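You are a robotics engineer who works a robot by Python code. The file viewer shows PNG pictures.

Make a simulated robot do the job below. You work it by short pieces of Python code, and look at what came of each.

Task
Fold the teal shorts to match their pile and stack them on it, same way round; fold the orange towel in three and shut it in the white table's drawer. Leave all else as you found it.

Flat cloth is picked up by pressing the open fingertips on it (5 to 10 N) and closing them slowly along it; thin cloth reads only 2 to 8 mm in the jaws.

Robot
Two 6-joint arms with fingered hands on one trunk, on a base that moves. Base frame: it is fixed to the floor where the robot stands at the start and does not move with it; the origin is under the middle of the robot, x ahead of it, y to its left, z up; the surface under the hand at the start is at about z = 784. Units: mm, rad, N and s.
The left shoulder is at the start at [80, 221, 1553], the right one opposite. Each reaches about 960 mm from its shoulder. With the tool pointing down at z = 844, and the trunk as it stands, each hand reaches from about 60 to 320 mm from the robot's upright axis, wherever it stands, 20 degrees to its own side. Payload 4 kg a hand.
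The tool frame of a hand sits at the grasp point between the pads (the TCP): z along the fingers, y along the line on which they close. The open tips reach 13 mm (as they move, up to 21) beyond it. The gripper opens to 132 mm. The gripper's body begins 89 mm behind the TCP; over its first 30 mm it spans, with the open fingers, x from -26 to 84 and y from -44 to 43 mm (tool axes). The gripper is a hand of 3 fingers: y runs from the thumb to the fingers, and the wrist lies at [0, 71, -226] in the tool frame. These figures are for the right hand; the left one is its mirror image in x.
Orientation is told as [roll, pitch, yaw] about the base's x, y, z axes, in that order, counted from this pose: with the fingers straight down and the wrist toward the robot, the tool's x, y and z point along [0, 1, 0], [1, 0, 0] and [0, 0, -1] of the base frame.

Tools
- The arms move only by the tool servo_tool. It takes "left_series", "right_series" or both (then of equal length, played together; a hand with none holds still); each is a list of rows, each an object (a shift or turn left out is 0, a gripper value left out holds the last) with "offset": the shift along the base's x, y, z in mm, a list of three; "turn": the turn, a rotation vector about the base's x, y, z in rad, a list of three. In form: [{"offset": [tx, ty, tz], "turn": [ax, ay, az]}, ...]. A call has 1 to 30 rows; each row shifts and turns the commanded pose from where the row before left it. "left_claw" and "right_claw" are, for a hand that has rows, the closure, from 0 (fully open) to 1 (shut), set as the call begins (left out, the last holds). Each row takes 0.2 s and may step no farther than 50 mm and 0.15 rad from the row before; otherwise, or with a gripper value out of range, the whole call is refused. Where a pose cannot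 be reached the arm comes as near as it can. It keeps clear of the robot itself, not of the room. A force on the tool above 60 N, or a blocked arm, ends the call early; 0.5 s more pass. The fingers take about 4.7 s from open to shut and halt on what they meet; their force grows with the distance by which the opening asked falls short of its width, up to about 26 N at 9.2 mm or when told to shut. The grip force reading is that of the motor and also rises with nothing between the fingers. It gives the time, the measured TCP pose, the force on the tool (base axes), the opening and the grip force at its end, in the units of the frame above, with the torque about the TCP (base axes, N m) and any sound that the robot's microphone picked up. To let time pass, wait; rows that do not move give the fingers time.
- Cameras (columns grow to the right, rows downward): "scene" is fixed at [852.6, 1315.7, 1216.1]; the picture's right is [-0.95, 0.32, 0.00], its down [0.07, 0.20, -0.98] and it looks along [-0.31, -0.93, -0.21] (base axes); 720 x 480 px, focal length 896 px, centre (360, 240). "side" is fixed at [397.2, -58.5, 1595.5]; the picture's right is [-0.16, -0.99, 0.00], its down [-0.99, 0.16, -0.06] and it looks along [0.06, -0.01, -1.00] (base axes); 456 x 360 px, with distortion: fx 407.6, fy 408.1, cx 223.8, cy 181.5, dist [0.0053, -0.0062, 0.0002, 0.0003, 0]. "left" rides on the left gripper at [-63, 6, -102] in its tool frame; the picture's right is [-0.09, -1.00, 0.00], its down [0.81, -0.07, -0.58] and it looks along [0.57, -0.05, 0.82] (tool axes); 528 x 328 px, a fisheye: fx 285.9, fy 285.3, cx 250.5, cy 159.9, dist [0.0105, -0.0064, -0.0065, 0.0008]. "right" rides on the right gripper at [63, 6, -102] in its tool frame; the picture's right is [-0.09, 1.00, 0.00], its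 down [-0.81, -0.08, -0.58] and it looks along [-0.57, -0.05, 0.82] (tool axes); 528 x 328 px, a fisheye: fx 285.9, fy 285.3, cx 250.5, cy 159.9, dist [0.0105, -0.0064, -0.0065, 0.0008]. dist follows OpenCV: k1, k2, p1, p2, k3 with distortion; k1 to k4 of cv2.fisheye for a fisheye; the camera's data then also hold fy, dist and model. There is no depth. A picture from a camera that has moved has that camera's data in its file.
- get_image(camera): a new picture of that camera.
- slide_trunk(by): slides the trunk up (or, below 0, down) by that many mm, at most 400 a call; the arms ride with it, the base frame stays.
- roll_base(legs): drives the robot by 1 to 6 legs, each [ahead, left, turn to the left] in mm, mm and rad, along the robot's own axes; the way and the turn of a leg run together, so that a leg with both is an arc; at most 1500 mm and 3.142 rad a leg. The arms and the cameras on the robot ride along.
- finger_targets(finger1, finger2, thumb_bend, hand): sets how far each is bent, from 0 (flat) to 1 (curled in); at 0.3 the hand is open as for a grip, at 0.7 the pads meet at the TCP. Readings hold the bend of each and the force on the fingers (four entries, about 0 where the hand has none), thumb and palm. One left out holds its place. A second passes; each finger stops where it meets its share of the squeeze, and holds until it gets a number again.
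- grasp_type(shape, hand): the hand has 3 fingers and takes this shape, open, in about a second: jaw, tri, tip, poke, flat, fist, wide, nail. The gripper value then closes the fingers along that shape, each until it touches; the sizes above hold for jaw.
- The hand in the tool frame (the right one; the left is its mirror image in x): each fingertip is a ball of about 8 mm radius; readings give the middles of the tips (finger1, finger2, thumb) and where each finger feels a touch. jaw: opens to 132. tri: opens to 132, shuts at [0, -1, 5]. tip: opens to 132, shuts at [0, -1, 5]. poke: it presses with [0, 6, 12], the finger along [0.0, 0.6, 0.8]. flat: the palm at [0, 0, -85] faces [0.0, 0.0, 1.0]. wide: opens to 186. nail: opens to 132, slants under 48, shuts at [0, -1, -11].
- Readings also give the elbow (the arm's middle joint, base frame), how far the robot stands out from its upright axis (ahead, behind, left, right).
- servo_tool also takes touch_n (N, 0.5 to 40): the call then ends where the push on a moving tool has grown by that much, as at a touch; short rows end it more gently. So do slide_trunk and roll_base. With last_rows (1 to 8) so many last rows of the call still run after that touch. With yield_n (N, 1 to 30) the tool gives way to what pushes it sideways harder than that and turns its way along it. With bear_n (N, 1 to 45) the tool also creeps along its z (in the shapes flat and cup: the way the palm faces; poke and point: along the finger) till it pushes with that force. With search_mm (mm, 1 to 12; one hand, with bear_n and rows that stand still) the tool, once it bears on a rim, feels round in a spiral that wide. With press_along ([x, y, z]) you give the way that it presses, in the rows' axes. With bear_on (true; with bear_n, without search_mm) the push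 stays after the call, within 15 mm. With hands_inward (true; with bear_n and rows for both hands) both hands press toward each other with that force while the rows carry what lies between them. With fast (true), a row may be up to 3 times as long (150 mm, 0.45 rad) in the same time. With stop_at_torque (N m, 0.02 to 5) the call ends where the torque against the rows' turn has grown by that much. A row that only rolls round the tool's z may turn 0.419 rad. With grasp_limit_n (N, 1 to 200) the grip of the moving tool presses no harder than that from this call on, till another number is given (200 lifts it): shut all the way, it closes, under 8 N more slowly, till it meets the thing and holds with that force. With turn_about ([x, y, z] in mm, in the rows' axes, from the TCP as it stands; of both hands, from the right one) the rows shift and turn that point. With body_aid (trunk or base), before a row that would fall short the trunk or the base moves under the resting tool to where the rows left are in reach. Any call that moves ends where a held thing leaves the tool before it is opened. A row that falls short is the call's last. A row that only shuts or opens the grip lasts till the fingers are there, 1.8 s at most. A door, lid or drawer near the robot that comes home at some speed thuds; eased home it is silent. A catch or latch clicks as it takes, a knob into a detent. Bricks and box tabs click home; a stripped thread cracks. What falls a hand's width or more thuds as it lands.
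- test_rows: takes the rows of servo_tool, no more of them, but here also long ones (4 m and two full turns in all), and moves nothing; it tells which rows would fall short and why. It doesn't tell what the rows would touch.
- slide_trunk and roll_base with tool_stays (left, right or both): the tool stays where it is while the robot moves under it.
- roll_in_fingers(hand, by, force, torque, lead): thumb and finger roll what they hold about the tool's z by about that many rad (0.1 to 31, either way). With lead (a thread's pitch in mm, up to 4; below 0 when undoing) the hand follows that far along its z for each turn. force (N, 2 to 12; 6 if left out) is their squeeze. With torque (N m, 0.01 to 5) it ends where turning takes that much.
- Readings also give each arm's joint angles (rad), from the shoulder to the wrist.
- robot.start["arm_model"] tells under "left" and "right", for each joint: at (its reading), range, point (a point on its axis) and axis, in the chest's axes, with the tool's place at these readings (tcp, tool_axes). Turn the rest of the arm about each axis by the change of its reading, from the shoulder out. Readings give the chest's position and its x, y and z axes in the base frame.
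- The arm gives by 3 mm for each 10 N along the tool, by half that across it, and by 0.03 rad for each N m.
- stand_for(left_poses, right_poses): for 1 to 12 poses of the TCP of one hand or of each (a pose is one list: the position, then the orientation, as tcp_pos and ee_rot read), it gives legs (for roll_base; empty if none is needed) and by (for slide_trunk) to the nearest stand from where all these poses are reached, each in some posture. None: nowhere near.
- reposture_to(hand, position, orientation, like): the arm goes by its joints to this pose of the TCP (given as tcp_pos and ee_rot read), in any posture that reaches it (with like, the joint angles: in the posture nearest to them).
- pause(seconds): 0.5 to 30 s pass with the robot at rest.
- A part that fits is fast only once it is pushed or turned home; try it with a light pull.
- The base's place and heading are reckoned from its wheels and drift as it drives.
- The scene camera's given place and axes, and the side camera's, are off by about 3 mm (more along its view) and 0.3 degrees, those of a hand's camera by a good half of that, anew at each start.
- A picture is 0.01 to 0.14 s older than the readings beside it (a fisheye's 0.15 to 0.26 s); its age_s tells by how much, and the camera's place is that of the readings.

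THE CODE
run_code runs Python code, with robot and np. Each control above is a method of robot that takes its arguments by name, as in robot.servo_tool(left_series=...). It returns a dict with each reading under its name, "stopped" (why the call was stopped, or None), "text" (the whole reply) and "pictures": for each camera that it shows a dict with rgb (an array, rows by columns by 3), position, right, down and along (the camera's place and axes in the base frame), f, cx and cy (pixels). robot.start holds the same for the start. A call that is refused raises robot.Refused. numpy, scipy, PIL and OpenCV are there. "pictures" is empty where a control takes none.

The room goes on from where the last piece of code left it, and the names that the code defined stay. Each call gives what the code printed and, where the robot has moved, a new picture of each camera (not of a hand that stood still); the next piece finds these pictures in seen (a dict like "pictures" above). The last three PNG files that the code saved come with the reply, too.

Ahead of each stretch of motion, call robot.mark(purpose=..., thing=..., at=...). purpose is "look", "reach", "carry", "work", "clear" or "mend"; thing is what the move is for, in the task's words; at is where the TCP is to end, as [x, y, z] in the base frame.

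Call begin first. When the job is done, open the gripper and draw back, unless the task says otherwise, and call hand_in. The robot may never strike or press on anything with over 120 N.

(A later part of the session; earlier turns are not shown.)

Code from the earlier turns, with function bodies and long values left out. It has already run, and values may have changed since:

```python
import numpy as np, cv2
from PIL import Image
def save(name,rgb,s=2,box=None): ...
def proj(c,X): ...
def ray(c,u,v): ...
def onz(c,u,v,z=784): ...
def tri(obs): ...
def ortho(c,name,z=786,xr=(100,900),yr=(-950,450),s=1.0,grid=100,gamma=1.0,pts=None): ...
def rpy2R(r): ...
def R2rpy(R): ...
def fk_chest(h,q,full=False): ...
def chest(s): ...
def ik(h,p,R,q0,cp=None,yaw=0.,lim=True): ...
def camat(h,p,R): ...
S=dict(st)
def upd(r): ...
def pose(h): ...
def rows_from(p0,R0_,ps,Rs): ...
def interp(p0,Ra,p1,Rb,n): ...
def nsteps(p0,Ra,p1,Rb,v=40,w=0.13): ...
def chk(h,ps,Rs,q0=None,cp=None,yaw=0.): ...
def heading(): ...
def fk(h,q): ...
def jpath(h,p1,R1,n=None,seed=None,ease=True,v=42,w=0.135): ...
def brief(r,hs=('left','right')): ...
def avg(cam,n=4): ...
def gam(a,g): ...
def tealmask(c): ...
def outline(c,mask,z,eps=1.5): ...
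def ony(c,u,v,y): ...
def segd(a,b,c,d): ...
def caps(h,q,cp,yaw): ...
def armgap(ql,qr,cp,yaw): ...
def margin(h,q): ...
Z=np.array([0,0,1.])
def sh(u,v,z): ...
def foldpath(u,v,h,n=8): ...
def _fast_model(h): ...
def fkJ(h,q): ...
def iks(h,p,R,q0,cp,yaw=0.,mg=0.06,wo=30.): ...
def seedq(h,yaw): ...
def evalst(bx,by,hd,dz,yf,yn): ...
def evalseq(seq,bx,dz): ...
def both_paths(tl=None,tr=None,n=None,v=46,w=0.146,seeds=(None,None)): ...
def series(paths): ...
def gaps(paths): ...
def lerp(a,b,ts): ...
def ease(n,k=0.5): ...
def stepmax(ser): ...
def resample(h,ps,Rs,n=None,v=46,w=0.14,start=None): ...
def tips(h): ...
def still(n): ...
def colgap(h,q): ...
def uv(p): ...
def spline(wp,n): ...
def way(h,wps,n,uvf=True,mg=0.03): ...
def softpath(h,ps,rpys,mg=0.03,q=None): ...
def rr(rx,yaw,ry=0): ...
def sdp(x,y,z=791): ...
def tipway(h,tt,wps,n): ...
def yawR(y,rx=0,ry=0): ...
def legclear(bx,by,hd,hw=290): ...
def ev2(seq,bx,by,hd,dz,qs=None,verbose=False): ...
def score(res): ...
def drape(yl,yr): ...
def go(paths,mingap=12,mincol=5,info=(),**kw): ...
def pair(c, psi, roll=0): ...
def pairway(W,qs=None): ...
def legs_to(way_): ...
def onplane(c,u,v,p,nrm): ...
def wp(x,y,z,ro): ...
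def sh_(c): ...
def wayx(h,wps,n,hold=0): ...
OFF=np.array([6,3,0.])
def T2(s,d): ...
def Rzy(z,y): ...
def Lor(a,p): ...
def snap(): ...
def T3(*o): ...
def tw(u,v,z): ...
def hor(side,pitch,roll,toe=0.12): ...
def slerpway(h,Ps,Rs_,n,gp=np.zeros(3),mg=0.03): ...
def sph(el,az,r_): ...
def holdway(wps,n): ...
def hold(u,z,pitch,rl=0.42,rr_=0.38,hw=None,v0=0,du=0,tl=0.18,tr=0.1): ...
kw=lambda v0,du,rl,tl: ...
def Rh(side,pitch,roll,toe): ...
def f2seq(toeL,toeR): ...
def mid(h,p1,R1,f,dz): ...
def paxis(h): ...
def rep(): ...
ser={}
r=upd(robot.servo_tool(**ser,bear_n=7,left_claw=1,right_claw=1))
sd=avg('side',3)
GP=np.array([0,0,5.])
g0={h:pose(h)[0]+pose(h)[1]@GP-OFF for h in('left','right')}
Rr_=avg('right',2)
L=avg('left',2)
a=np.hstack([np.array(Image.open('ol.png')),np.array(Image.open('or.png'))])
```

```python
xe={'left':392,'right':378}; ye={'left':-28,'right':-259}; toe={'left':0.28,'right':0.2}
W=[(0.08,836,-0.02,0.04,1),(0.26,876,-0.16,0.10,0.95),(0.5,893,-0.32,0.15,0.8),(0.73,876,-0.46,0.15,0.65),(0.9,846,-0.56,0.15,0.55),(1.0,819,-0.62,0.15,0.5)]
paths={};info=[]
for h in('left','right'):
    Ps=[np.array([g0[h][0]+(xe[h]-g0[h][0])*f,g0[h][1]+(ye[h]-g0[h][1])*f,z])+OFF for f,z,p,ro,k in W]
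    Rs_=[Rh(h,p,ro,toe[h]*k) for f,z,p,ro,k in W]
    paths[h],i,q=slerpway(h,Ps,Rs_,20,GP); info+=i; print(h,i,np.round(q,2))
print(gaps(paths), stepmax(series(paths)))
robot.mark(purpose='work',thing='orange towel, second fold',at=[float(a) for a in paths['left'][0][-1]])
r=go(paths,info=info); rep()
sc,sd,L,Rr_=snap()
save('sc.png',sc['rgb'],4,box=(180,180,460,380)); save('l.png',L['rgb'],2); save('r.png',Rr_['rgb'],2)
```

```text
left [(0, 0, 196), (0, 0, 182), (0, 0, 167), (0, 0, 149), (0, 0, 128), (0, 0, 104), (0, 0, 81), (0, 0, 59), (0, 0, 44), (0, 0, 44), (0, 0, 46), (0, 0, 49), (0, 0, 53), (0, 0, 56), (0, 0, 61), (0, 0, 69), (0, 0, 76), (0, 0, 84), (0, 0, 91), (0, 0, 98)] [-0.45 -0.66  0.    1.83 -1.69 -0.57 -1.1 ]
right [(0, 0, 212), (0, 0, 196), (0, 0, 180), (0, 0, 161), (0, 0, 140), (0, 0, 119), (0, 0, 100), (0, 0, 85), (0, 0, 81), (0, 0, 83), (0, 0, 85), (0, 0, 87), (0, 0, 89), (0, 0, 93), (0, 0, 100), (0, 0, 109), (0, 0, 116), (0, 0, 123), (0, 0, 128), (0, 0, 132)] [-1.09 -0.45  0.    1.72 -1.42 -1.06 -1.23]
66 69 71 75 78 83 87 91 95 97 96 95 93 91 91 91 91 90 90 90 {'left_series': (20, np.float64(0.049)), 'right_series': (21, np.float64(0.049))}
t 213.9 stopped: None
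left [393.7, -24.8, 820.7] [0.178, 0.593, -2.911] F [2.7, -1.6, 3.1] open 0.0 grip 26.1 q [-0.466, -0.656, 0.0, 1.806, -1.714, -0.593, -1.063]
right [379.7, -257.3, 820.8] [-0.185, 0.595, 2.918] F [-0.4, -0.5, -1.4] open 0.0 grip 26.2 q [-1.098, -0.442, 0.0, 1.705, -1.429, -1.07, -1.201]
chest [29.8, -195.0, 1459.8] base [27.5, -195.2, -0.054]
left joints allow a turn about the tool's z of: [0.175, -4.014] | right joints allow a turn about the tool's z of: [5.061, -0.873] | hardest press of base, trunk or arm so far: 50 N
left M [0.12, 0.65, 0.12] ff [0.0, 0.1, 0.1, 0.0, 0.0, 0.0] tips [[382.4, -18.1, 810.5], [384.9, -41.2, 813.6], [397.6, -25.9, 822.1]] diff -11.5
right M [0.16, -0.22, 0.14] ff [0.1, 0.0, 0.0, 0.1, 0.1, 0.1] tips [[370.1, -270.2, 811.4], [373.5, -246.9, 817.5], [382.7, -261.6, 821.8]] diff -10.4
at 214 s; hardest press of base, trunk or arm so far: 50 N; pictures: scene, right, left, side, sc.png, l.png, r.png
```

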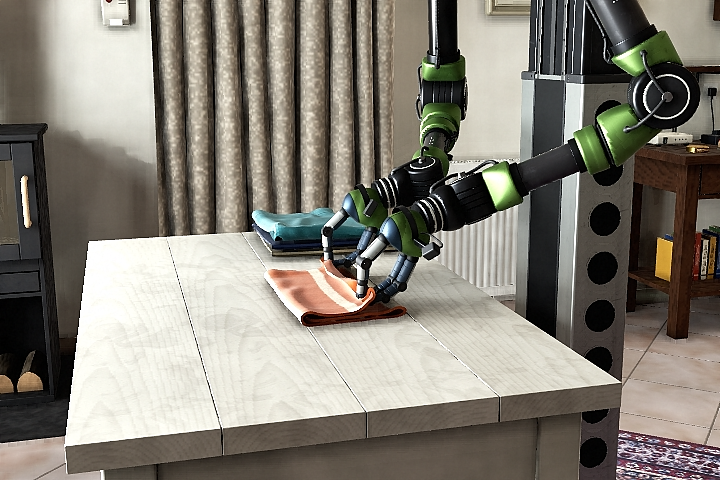

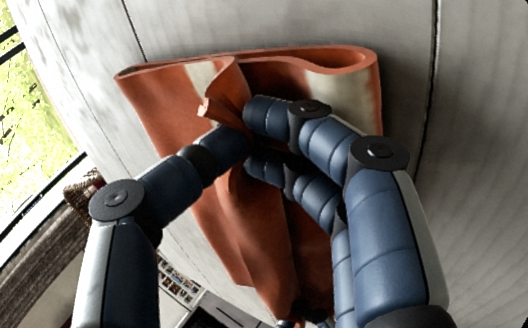

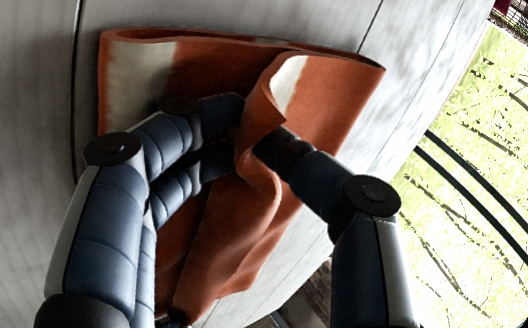

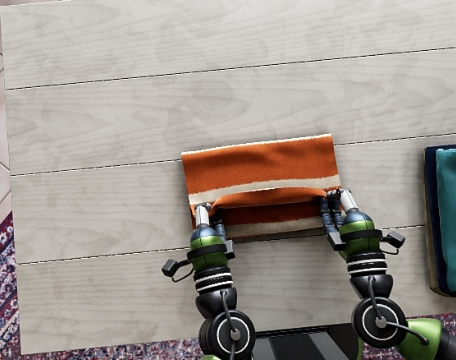

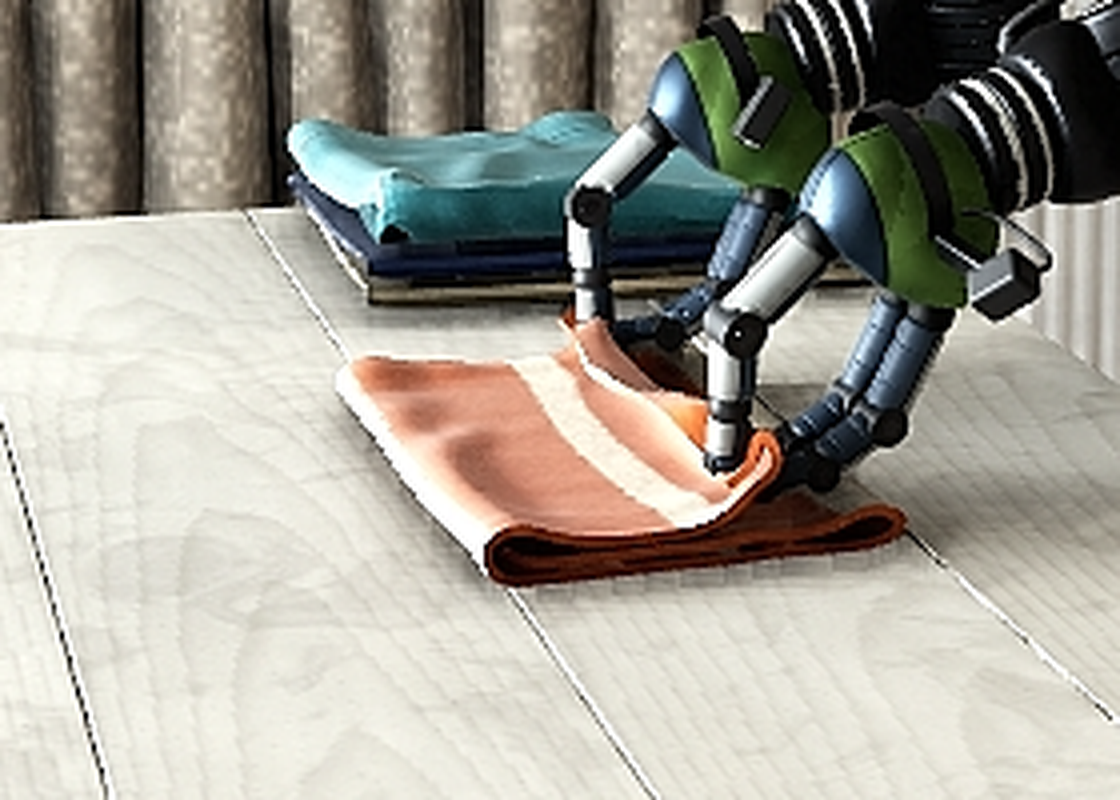

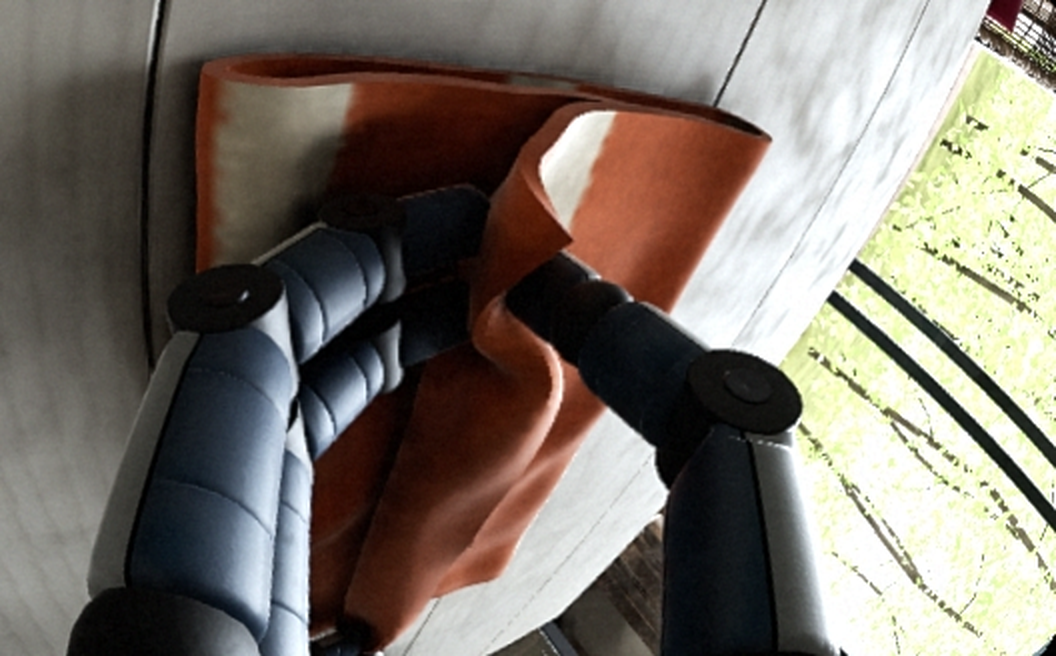

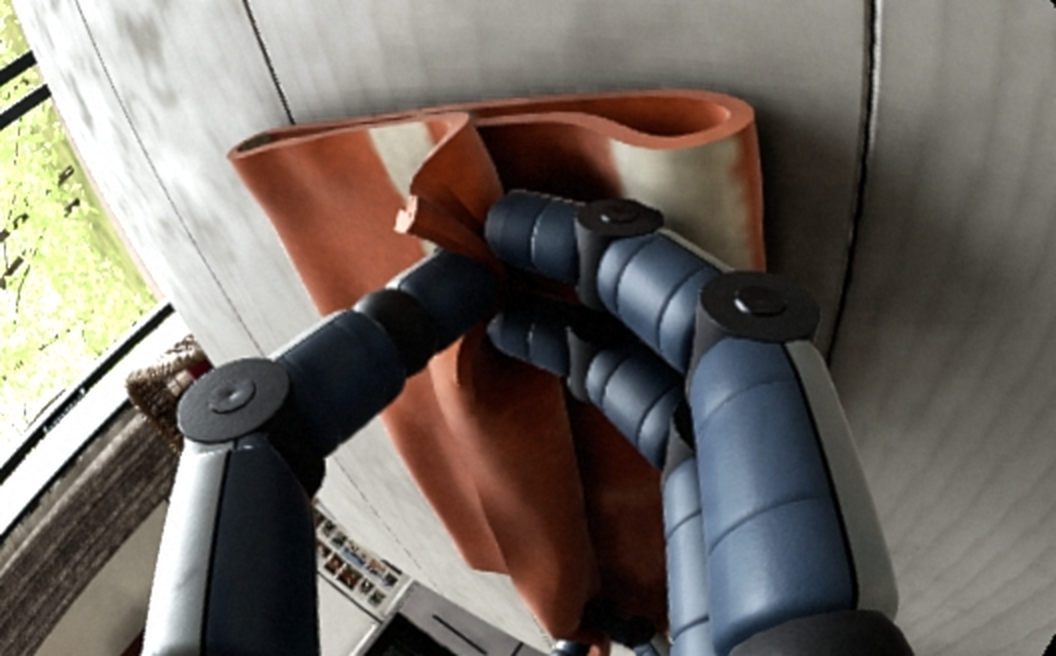

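```python
sd=avg('side',4); sc=avg('scene',4)
ortho(sd,'o.png',z=802,xr=(280,580),yr=(-350,70),s=2.6,grid=20)
save('sc.png',sc['rgb'],7,box=(255,235,415,335))
```

```text
at 214 s; hardest press of base, trunk or arm so far: 50 N; pictures: o.png, sc.png
```

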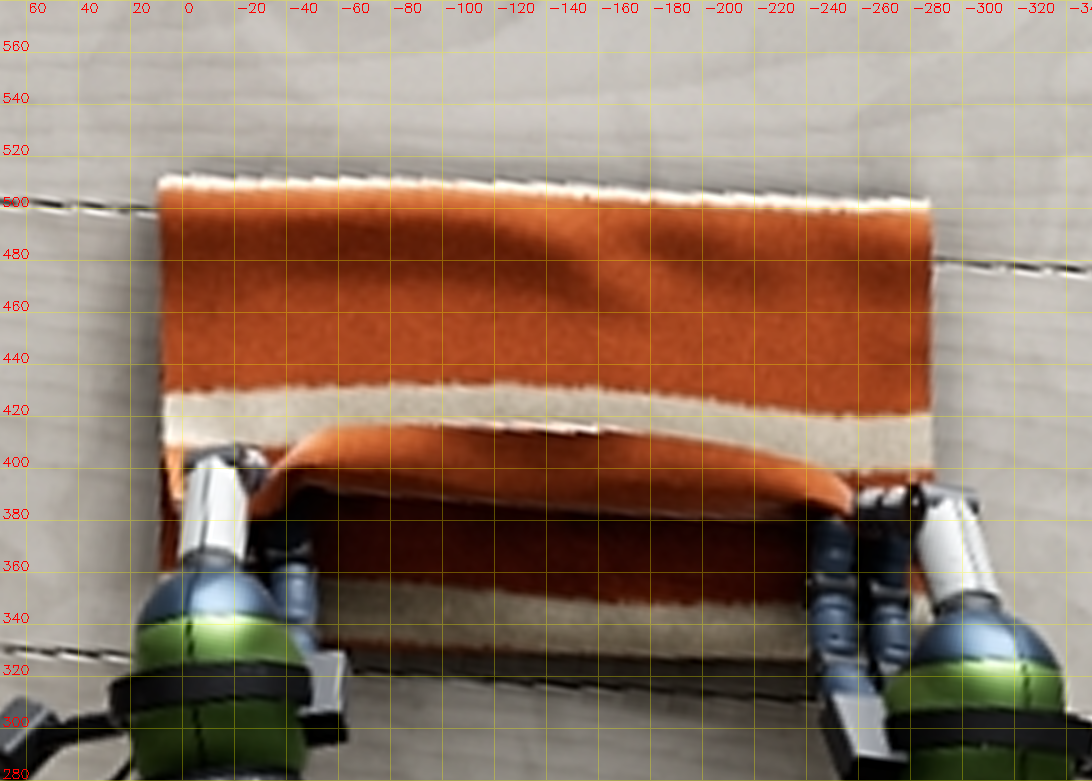

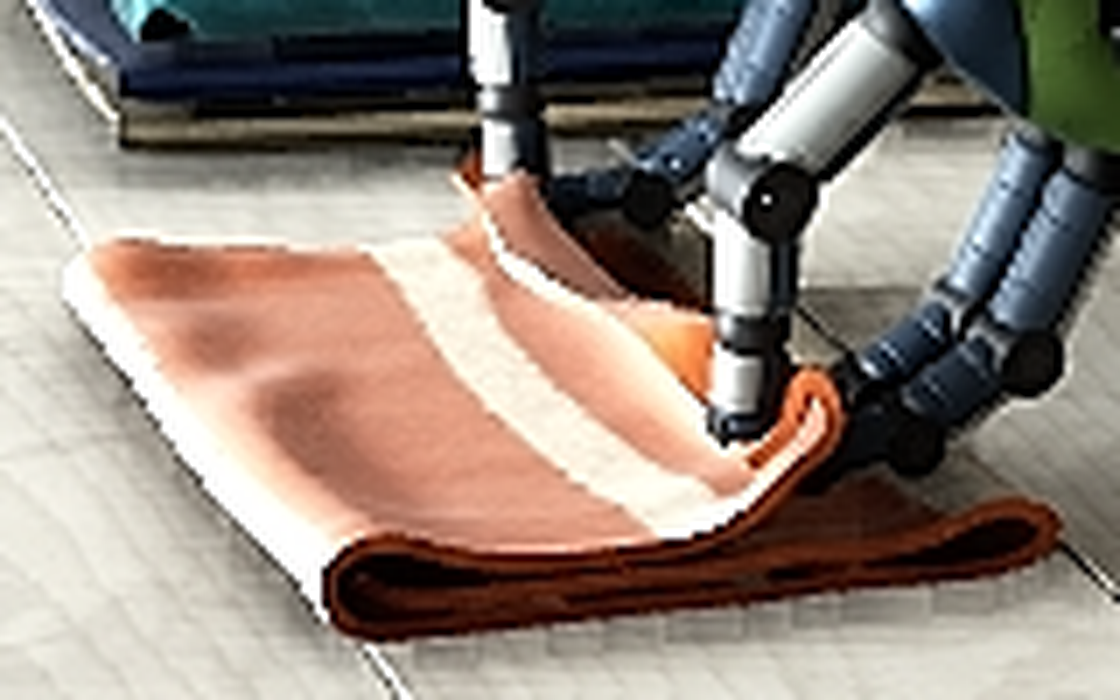

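```python
paths={};info=[]
for h in('left','right'):
    p,R=pose(h); y=R[:,1]; sg=1 if h=='left' else -1
    ps=[p-y*3.2*k+np.array([-0.8,0,0])*k for k in range(1,8)]
    e=ps[-1]
    ps+=[e+np.array(d) for d in([-8,0,1],[-22,0,4],[-40,1*sg,10],[-58,3*sg,22],[-72,6*sg,38],[-80,8*sg,52])]
    paths[h],i,q=softpath(h,ps,[R]*len(ps)); info+=i; print(i,np.round(q,2))
robot.mark(purpose='clear',thing='orange towel',at=[float(a) for a in paths['left'][0][-1]])
r=go(paths,info=info,left_claw=0.64,right_claw=0.64)
sd=avg('side',4); sc=avg('scene',4)
ortho(sd,'o.png',z=802,xr=(280,580),yr=(-350,70),s=2.6,grid=20)
save('sc.png',sc['rgb'],7,box=(255,235,415,335))
```

```text
[(0, 0, 95), (0, 0, 93), (0, 0, 91), (0, 0, 88), (0, 0, 86), (0, 0, 84), (0, 0, 83), (0, 0, 90), (0, 0, 105), (0, 0, 130), (0, 0, 166), (0, 0, 205), (0, 0, 234)] [-1.   -0.88  0.    2.08 -1.45 -1.08 -1.15]
[(0, 0, 130), (0, 0, 129), (0, 0, 129), (0, 0, 128), (0, 0, 127), (0, 0, 126), (0, 0, 125), (0, 0, 132), (0, 0, 144), (0, 0, 162), (0, 0, 182), (0, 0, 201), (0, 0, 212)] [-1.42 -0.59  0.    1.99 -1.32 -1.41 -1.28]
t 217.9 stopped: None
left [327.1, -11.9, 885.2] [0.178, 0.593, -2.91] F [2.8, -1.0, 2.6] open 48.0 grip 0.1 q [-1.051, -0.876, 0.0, 2.072, -1.442, -1.131, -1.122]
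right [313.7, -269.3, 885.2] [-0.185, 0.597, 2.918] F [-0.9, -0.5, -1.7] open 47.7 grip 0.1 q [-1.438, -0.588, 0.0, 1.981, -1.326, -1.419, -1.267]
chest [29.8, -194.8, 1459.8] base [27.5, -195.2, -0.054]
left joints allow a turn about the tool's z of: [0.175, -3.491] | right joints allow a turn about the tool's z of: [4.712, -1.047] | hardest press of base, trunk or arm so far: 50 N
at 218 s; hardest press of base, trunk or arm so far: 50 N; pictures: scene, right, left, side, o.png, sc.png
```

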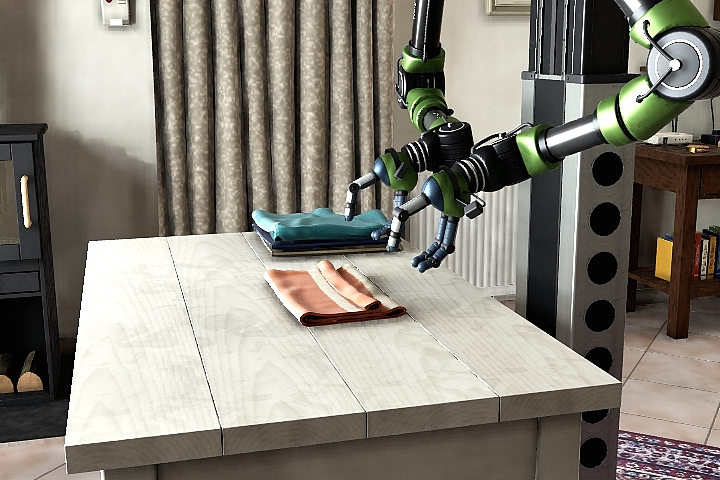

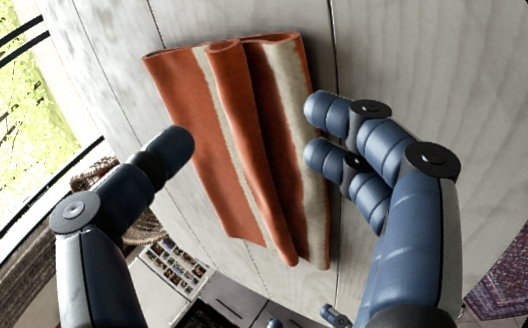

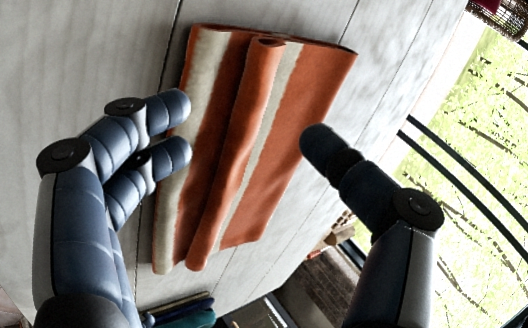

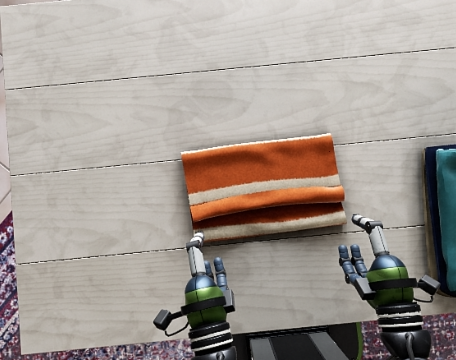

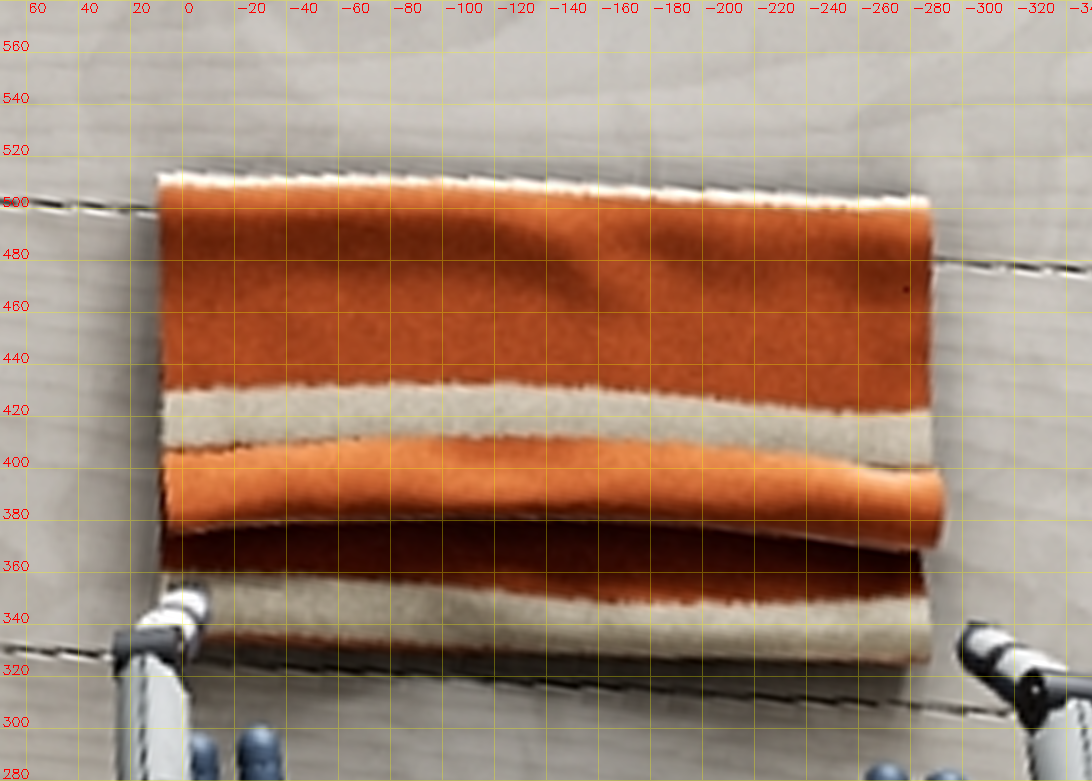

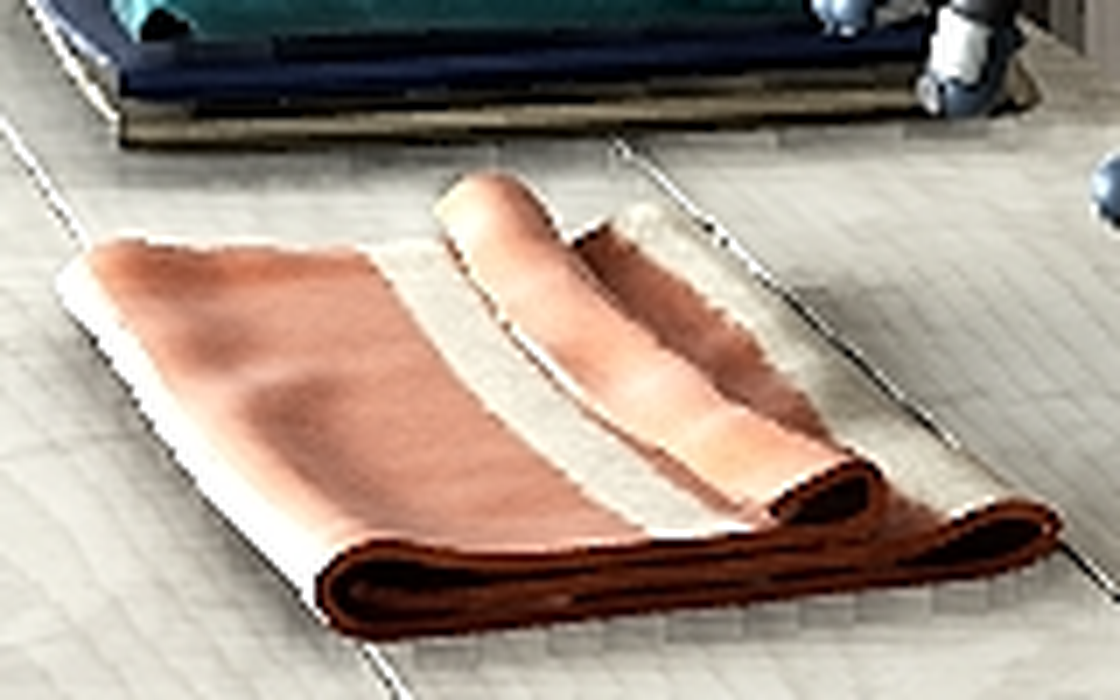

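```python
L=avg('left',4); Rr_=avg('right',4)
save('l.png',gam(L['rgb'],0.7) if 'gam' in globals() else L['rgb'],4,box=(130,0,380,290)); save('r.png',gam(Rr_['rgb'],0.7),4,box=(120,0,370,290))
bx,by,hd=S['robot x, y, heading']; qs=[np.array(S['left_joint angles']),np.array(S['right_joint angles'])]
TT=np.array([0,-59,4.])
def thpose(h,x,y,z,pitch,roll,toe):
    R=Rh(h,pitch,roll,toe); return np.array([x,y,z])+OFF-R@TT,R
for bx_ in (27,-60,-150):
  for ro,toe_ in((0.15,0.1),(0.3,0.1),(0.3,-0.1),(0.45,0)):
    seq=[(*pose('left'),*pose('right'))]+[(*thpose('left',x,-65,z,p,ro,toe_),*thpose('right',x-6,-215,z,p,ro,toe_)) for x,z,p in((430,870,-0.3),(432,808,0.02),(390,810,0.02),(340,816,0.0))]
    res,q=ev2(seq,bx_,by,hd,-97,qs); print(bx_,ro,toe_,res,np.round(q[0],2),np.round(q[1],2))
```

```text
27 0.15 0.1 [(0, 0, 115, 212, 0), (0, 0, 27, 96, 0), (0, 0, 55, 58, 0), (0, 0, 55, 68, 0), (0, 0, 53, 111, 0)] [-0.49 -0.7   0.    2.09 -0.41 -0.78 -2.25] [-1.07 -0.42  0.    1.95 -0.61 -1.15 -1.81]
27 0.3 0.1 [(0, 0, 115, 212, 0), (0, 0, 71, 72, 0), (0, 0, 82, 39, 0), (0, 0, 82, 43, 0), (0, 0, 81, 64, 0)] [-0.2  -0.73  0.    2.08  0.01 -0.63 -2.7 ] [-0.98 -0.5   0.    1.97 -0.54 -0.96 -1.79]
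27 0.3 -0.1 [(0, 0, 115, 212, 0), (4, 0, 93, 49, 0), (9, 0, 104, 44, 0), (8, 0, 104, 47, 0), (5, 0, 103, 61, 0)] [-0.18 -0.75  0.    2.07  0.09 -0.57 -2.94] [-0.9  -0.54  0.    1.98 -0.44 -0.76 -2.05]
27 0.45 0 [(0, 0, 115, 212, 0), (4, 0, 78, 40, 0), (10, 0, 94, 32, 0), (9, 0, 94, 36, 0), (8, 0, 93, 44, 0)] [-0.08 -0.75  0.    2.06  0.21 -0.56 -2.94] [-0.82 -0.57  0.    1.97 -0.37 -0.64 -1.98]
-60 0.15 0.1 [(0, 0, 115, 72, 0), (0, 0, 27, 61, 0), (0, 0, 55, 49, 0), (0, 0, 55, 52, 0), (0, 0, 53, 60, 0)] [-0.26 -0.49  0.    1.99 -0.19 -0.82 -2.61] [-0.8  -0.28  0.    1.84 -0.49 -1.04 -2.09]
-60 0.3 0.1 [(0, 0, 115, 72, 0), (0, 0, 71, 49, 0), (0, 0, 82, 35, 0), (0, 0, 82, 36, 0), (0, 0, 81, 41, 0)] [-0.08 -0.51  0.    1.98  0.12 -0.76 -2.87] [-0.71 -0.33  0.    1.87 -0.35 -0.89 -2.14]
-60 0.3 -0.1 [(0, 0, 115, 72, 0), (6, 0, 93, 41, 0), (10, 0, 104, 39, 0), (10, 0, 104, 41, 0), (8, 0, 103, 45, 0)] [-0.11 -0.53  0.    1.98  0.07 -0.71 -2.94] [-0.62 -0.37  0.    1.87 -0.17 -0.74 -2.47]
-60 0.45 0 [(0, 0, 115, 72, 0), (4, 0, 78, 33, 0), (10, 0, 94, 29, 0), (10, 0, 94, 30, 0), (9, 0, 93, 33, 0)] [-0.02 -0.52  0.    1.97  0.21 -0.72 -2.94] [-0.55 -0.39  0.    1.86 -0.04 -0.66 -2.44]
-150 0.15 0.1 [(0, 0, 115, 46, 0), (0, 0, 27, 54, 0), (0, 0, 55, 100, 0), (0, 0, 55, 65, 0), (0, 0, 53, 49, 0)] [-0.16 -0.26  0.    1.83 -0.1  -0.88 -2.75] [-0.63 -0.09  0.    1.67 -0.38 -0.98 -2.29]
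-150 0.3 0.1 [(0, 0, 115, 46, 0), (0, 0, 71, 47, 0), (0, 0, 82, 103, 0), (0, 0, 82, 64, 0), (0, 0, 81, 35, 0)] [-0.04 -0.27  0.    1.82  0.15 -0.84 -2.91] [-0.54 -0.13  0.    1.69 -0.21 -0.87 -2.35]
-150 0.3 -0.1 [(0, 0, 115, 46, 0), (7, 0, 93, 42, 0), (12, 0, 104, 94, 0), (11, 0, 104, 57, 0), (10, 0, 103, 39, 0)] [-0.07 -0.29  0.    1.83  0.07 -0.79 -2.94] [-0.47 -0.16  0.    1.7  -0.01 -0.76 -2.7 ]
-150 0.45 0 [(0, 0, 115, 46, 0), (4, 0, 78, 40, 0), (10, 0, 94, 100, 0), (10, 0, 94, 60, 0), (9, 0, 93, 28, 0)] [ 0.01 -0.29  0.    1.81  0.23 -0.81 -2.94] [-0.41 -0.18  0.    1.69  0.12 -0.71 -2.66]
at 218 s; hardest press of base, trunk or arm so far: 50 N; pictures: l.png, r.png
```

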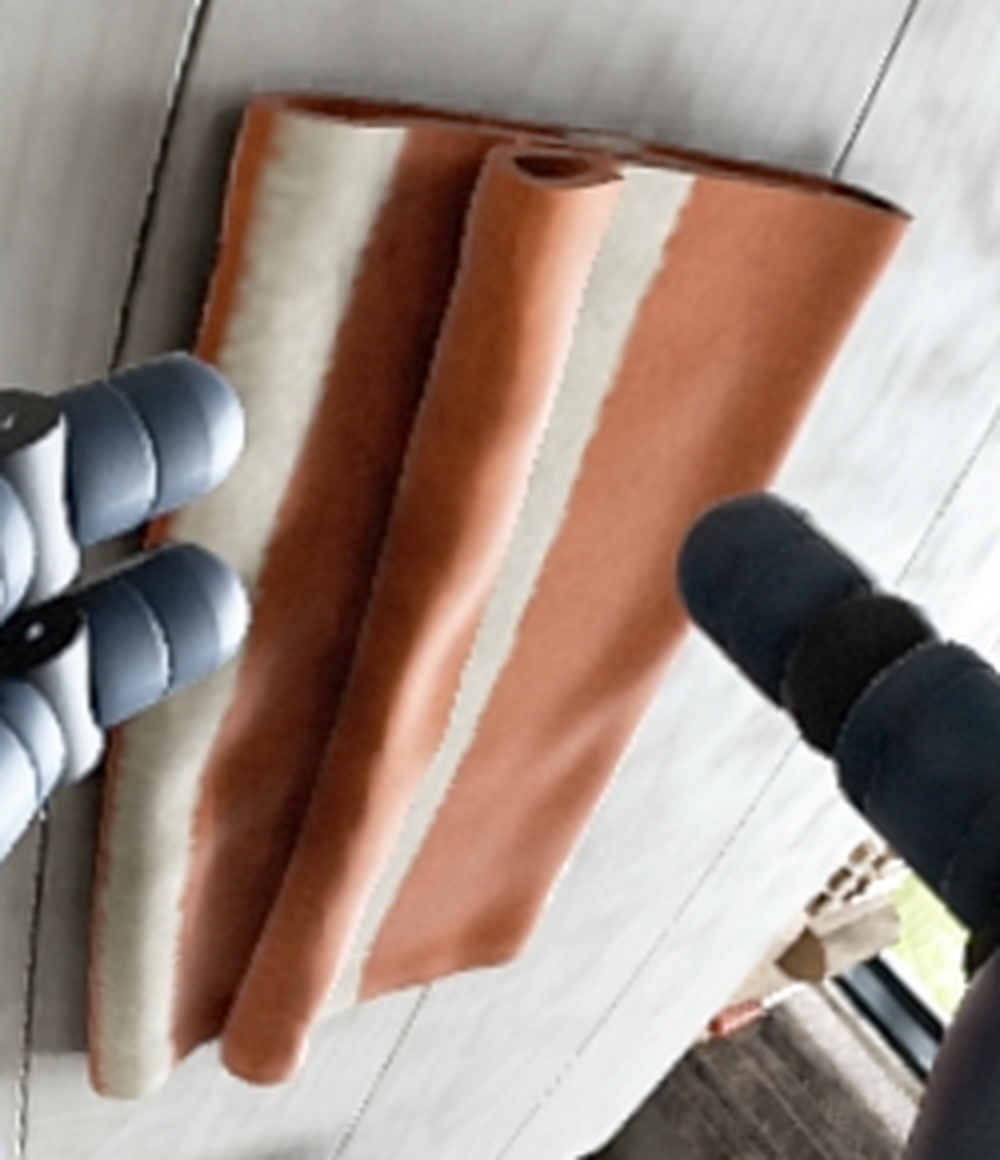

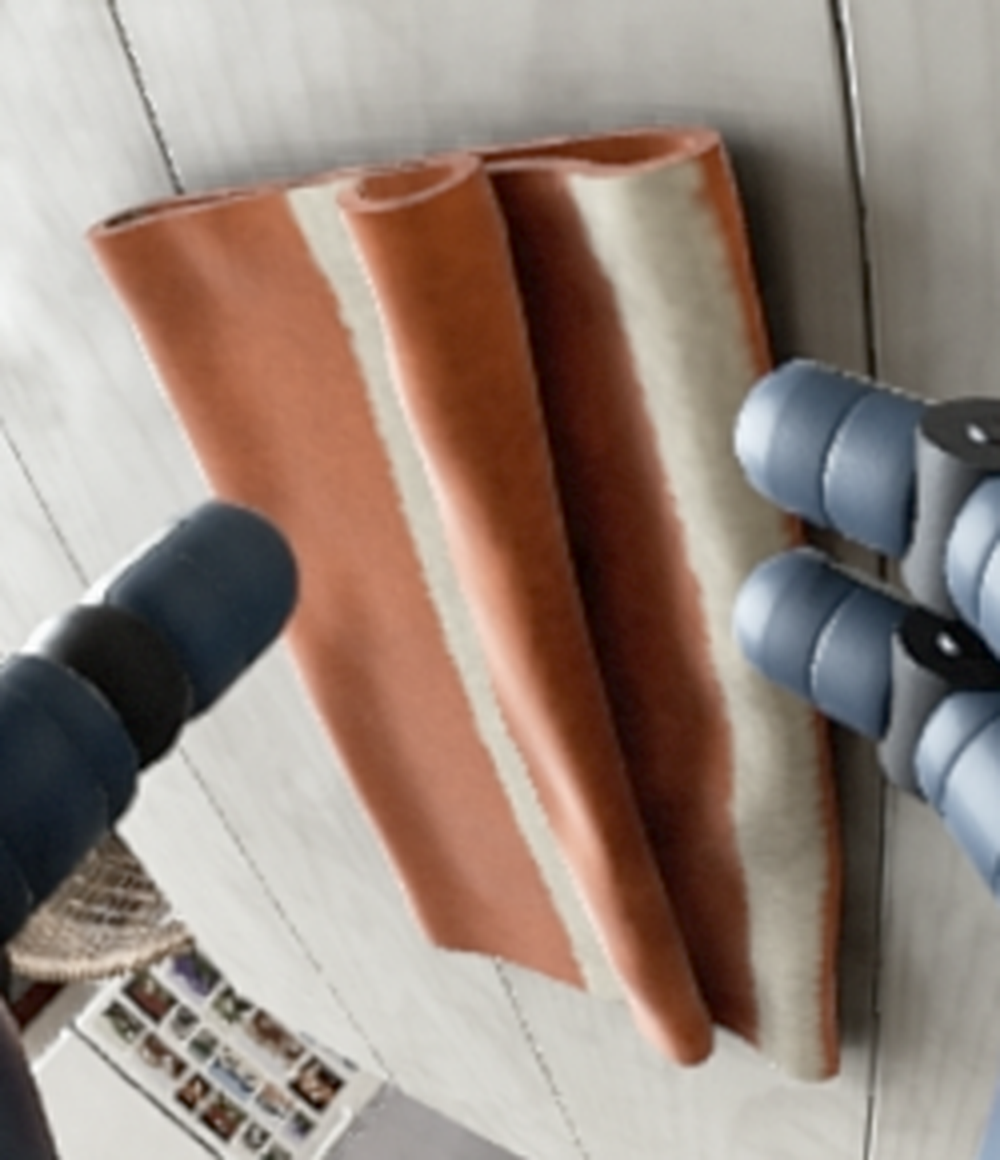

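```python
paths={};info=[]
YS={'left':-60,'right':-220}; XO={'left':0,'right':-4}
for h in('left','right'):
    p,R=pose(h); t0=p+R@TT-OFF; print(h,t0)
    wp=[(405,(t0[1]*0.4+YS[h]*0.6),878,-0.33),(434,YS[h],842,-0.08),(433,YS[h],811,0.02)]
    Ps=[np.array([x+XO[h],y,z])+OFF for x,y,z,pi in wp]; Rs_=[Rh(h,pi,0.22,0.1) for x,y,z,pi in wp]
    (ps,Rs),i,q=slerpway(h,Ps,Rs_,11,TT); info+=i
    R=Rs_[-1]
    st_=[(424,809.5),(413,809.5),(401,810),(389,810.5),(377,812),(365,815),(353,819),(341,825),(330,835),(322,850)]
    (ps2,Rs2),i2,q=softpath(h,[np.array([x+XO[h],YS[h],z])+OFF-R@TT for x,z in st_],[R]*len(st_),q=q); info+=i2
    paths[h]=(ps+ps2,Rs+Rs2); print(i,i2)
print(gaps(paths),stepmax(series(paths)))
robot.mark(purpose='mend',thing='rolled-back hem of the orange towel',at=[float(a) for a in paths['left'][0][-1]])
r=go(paths,info=info,left_claw=0.25,right_claw=0.25)
sd=avg('side',4); sc=avg('scene',4)
ortho(sd,'o.png',z=802,xr=(280,580),yr=(-350,70),s=2.6,grid=20)
save('sc.png',sc['rgb'],7,box=(255,235,415,335))
```

```text
left [371.02  -3.85 914.91]
[(0, 0, 170), (0, 0, 124), (0, 0, 93), (0, 0, 74), (0, 0, 63), (0, 0, 56), (0, 0, 53), (0, 0, 51), (0, 0, 50), (0, 0, 48), (0, 0, 47)] [(0, 0, 48), (0, 0, 49), (0, 0, 51), (0, 0, 53), (0, 0, 58), (0, 0, 64), (0, 0, 71), (0, 0, 79), (0, 0, 89), (0, 0, 98)]
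right [ 357.6  -282.89  915.12]
[(0, 0, 190), (0, 0, 168), (0, 0, 147), (0, 0, 126), (0, 0, 108), (0, 0, 95), (0, 0, 91), (0, 0, 90), (0, 0, 89), (0, 0, 89), (0, 0, 89)] [(0, 0, 89), (0, 0, 90), (0, 0, 91), (0, 0, 95), (0, 0, 101), (0, 0, 108), (0, 0, 116), (0, 0, 126), (0, 0, 136), (0, 0, 144)]
109 107 106 104 98 90 86 88 89 90 90 90 90 90 90 90 90 90 90 90 90 {'left_series': (17, np.float64(0.086)), 'right_series': (17, np.float64(0.084))}
t 222.6 stopped: None
left [269.2, -61.1, 856.4] [0.222, -0.042, -3.065] F [1.2, -0.5, 0.2] open 99.9 grip 0.1 q [-0.368, -0.794, 0.0, 2.21, -0.215, -0.752, -2.449]
right [265.5, -210.9, 856.5] [-0.224, -0.04, 3.033] F [-0.1, 0.4, -0.9] open 99.3 grip 0.0 q [-1.077, -0.504, 0.0, 2.086, -0.553, -1.152, -1.81]
chest [29.2, -195.0, 1459.8] base [27.5, -195.2, -0.054]
left joints allow a turn about the tool's z of: [0.0, -1.745] | right joints allow a turn about the tool's z of: [1.222, -0.698] | hardest press of base, trunk or arm so far: 50 N
at 223 s; hardest press of base, trunk or arm so far: 50 N; pictures: scene, right, left, side, o.png, sc.png
```

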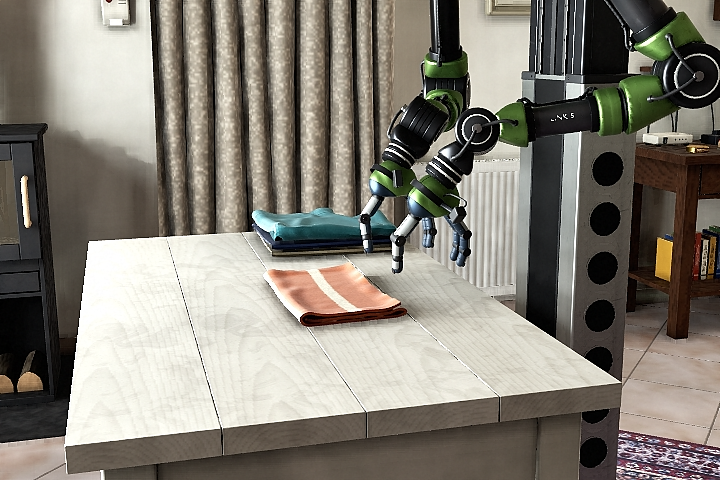

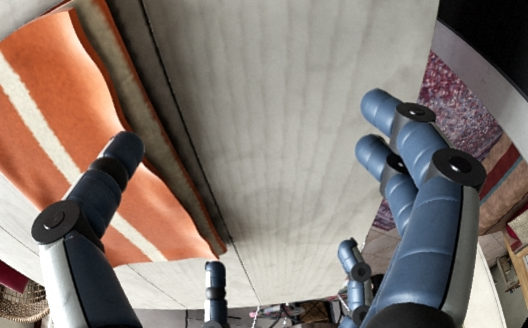

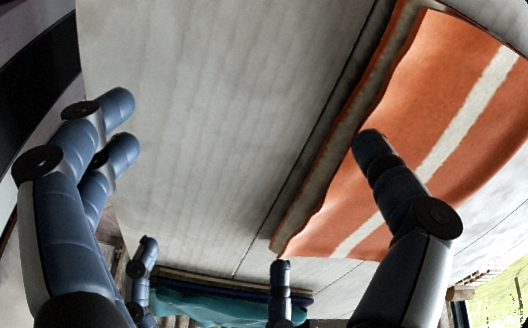

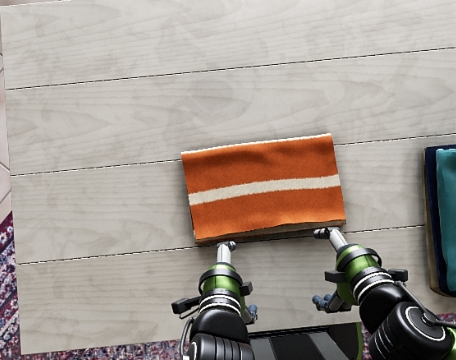

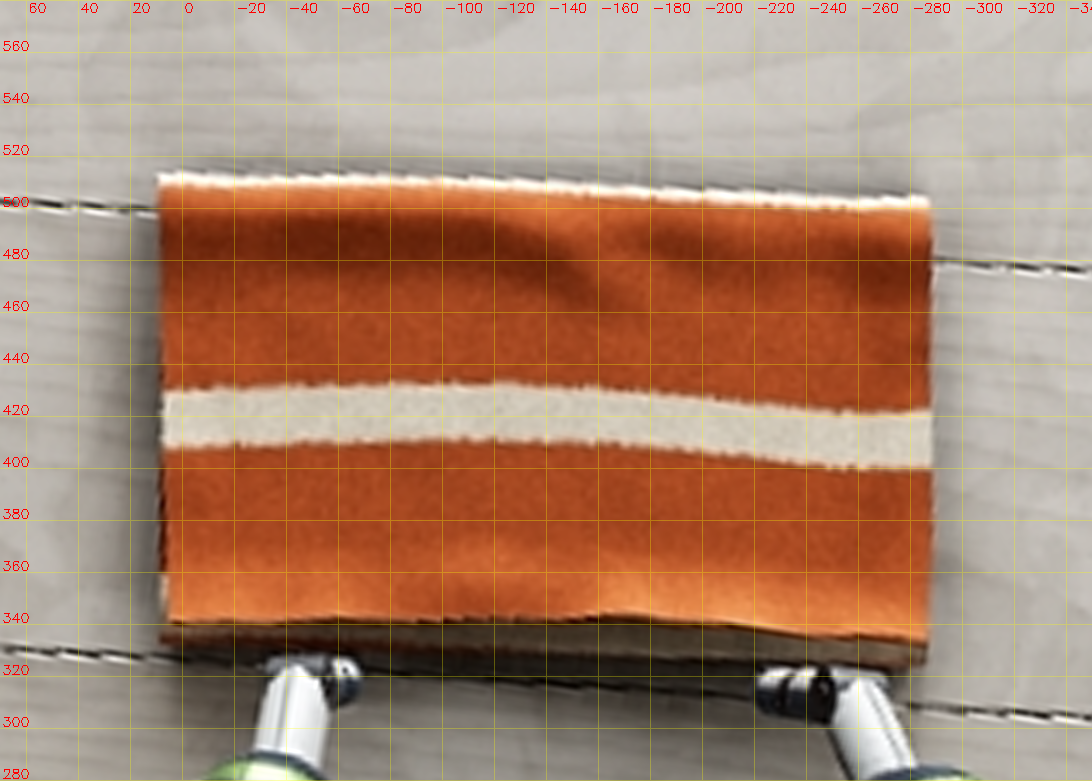

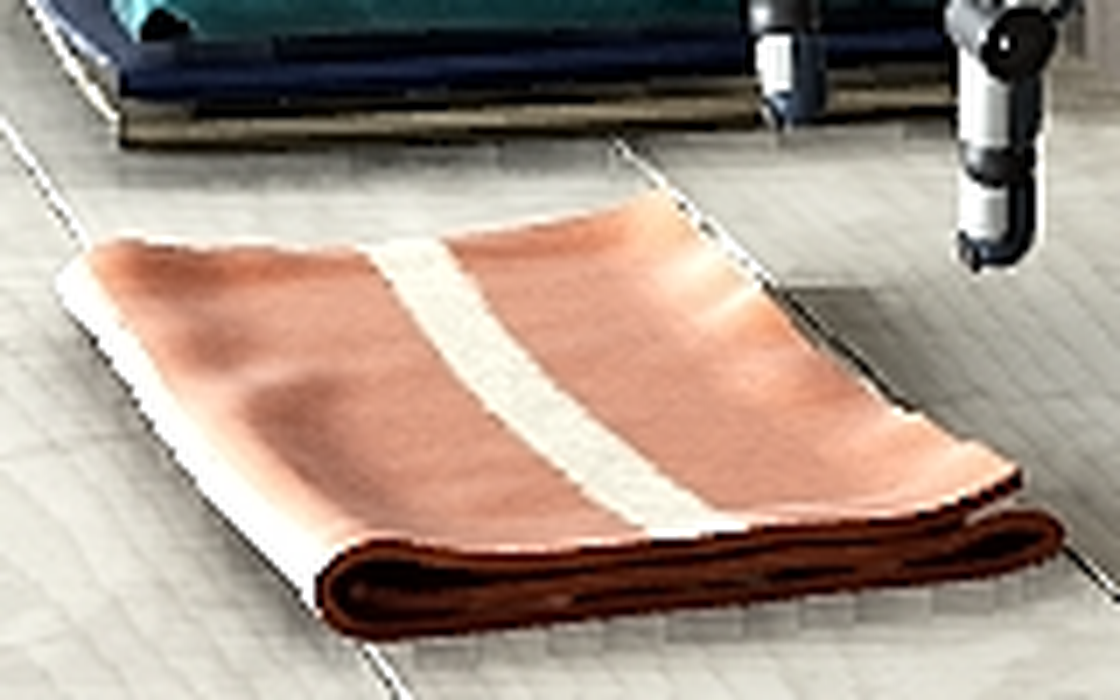

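```python
print(S['stands out'], S['left_elbow'], S['right_elbow'])
for u,v in((678,338),(719,445),(625,430),(719,330)): print(onz(sc,u,v,0).round())
L=avg('left',3); Rr_=avg('right',3)
a=ortho(sh_(L),'ol.png',z=0,xr=(-1100,300),yr=(-1100,700),s=0.4,grid=200,gamma=0.6)
b=ortho(sh_(Rr_),'or.png',z=0,xr=(-1100,300),yr=(-1100,700),s=0.4,grid=200,gamma=0.6)
c=ortho(sc,'os.png',z=0,xr=(-1100,300),yr=(-1100,700),s=0.4,grid=200,gamma=0.6)
Image.fromarray(np.vstack([np.hstack([a,b]),np.hstack([c,c*0])])).save('o2.png')
```

```text
[320.0, 290.0, 380.0, 430.0] [-98.0, 120.0, 1166.0] [20.0, -546.0, 1109.0]
[-1580. -1686.     0.]
[-1028.  -776.     0.]
[-817. -964.    0.]
[-1820. -1720.     0.]
at 223 s; hardest press of base, trunk or arm so far: 50 N; pictures: or.png, os.png, o2.png
```

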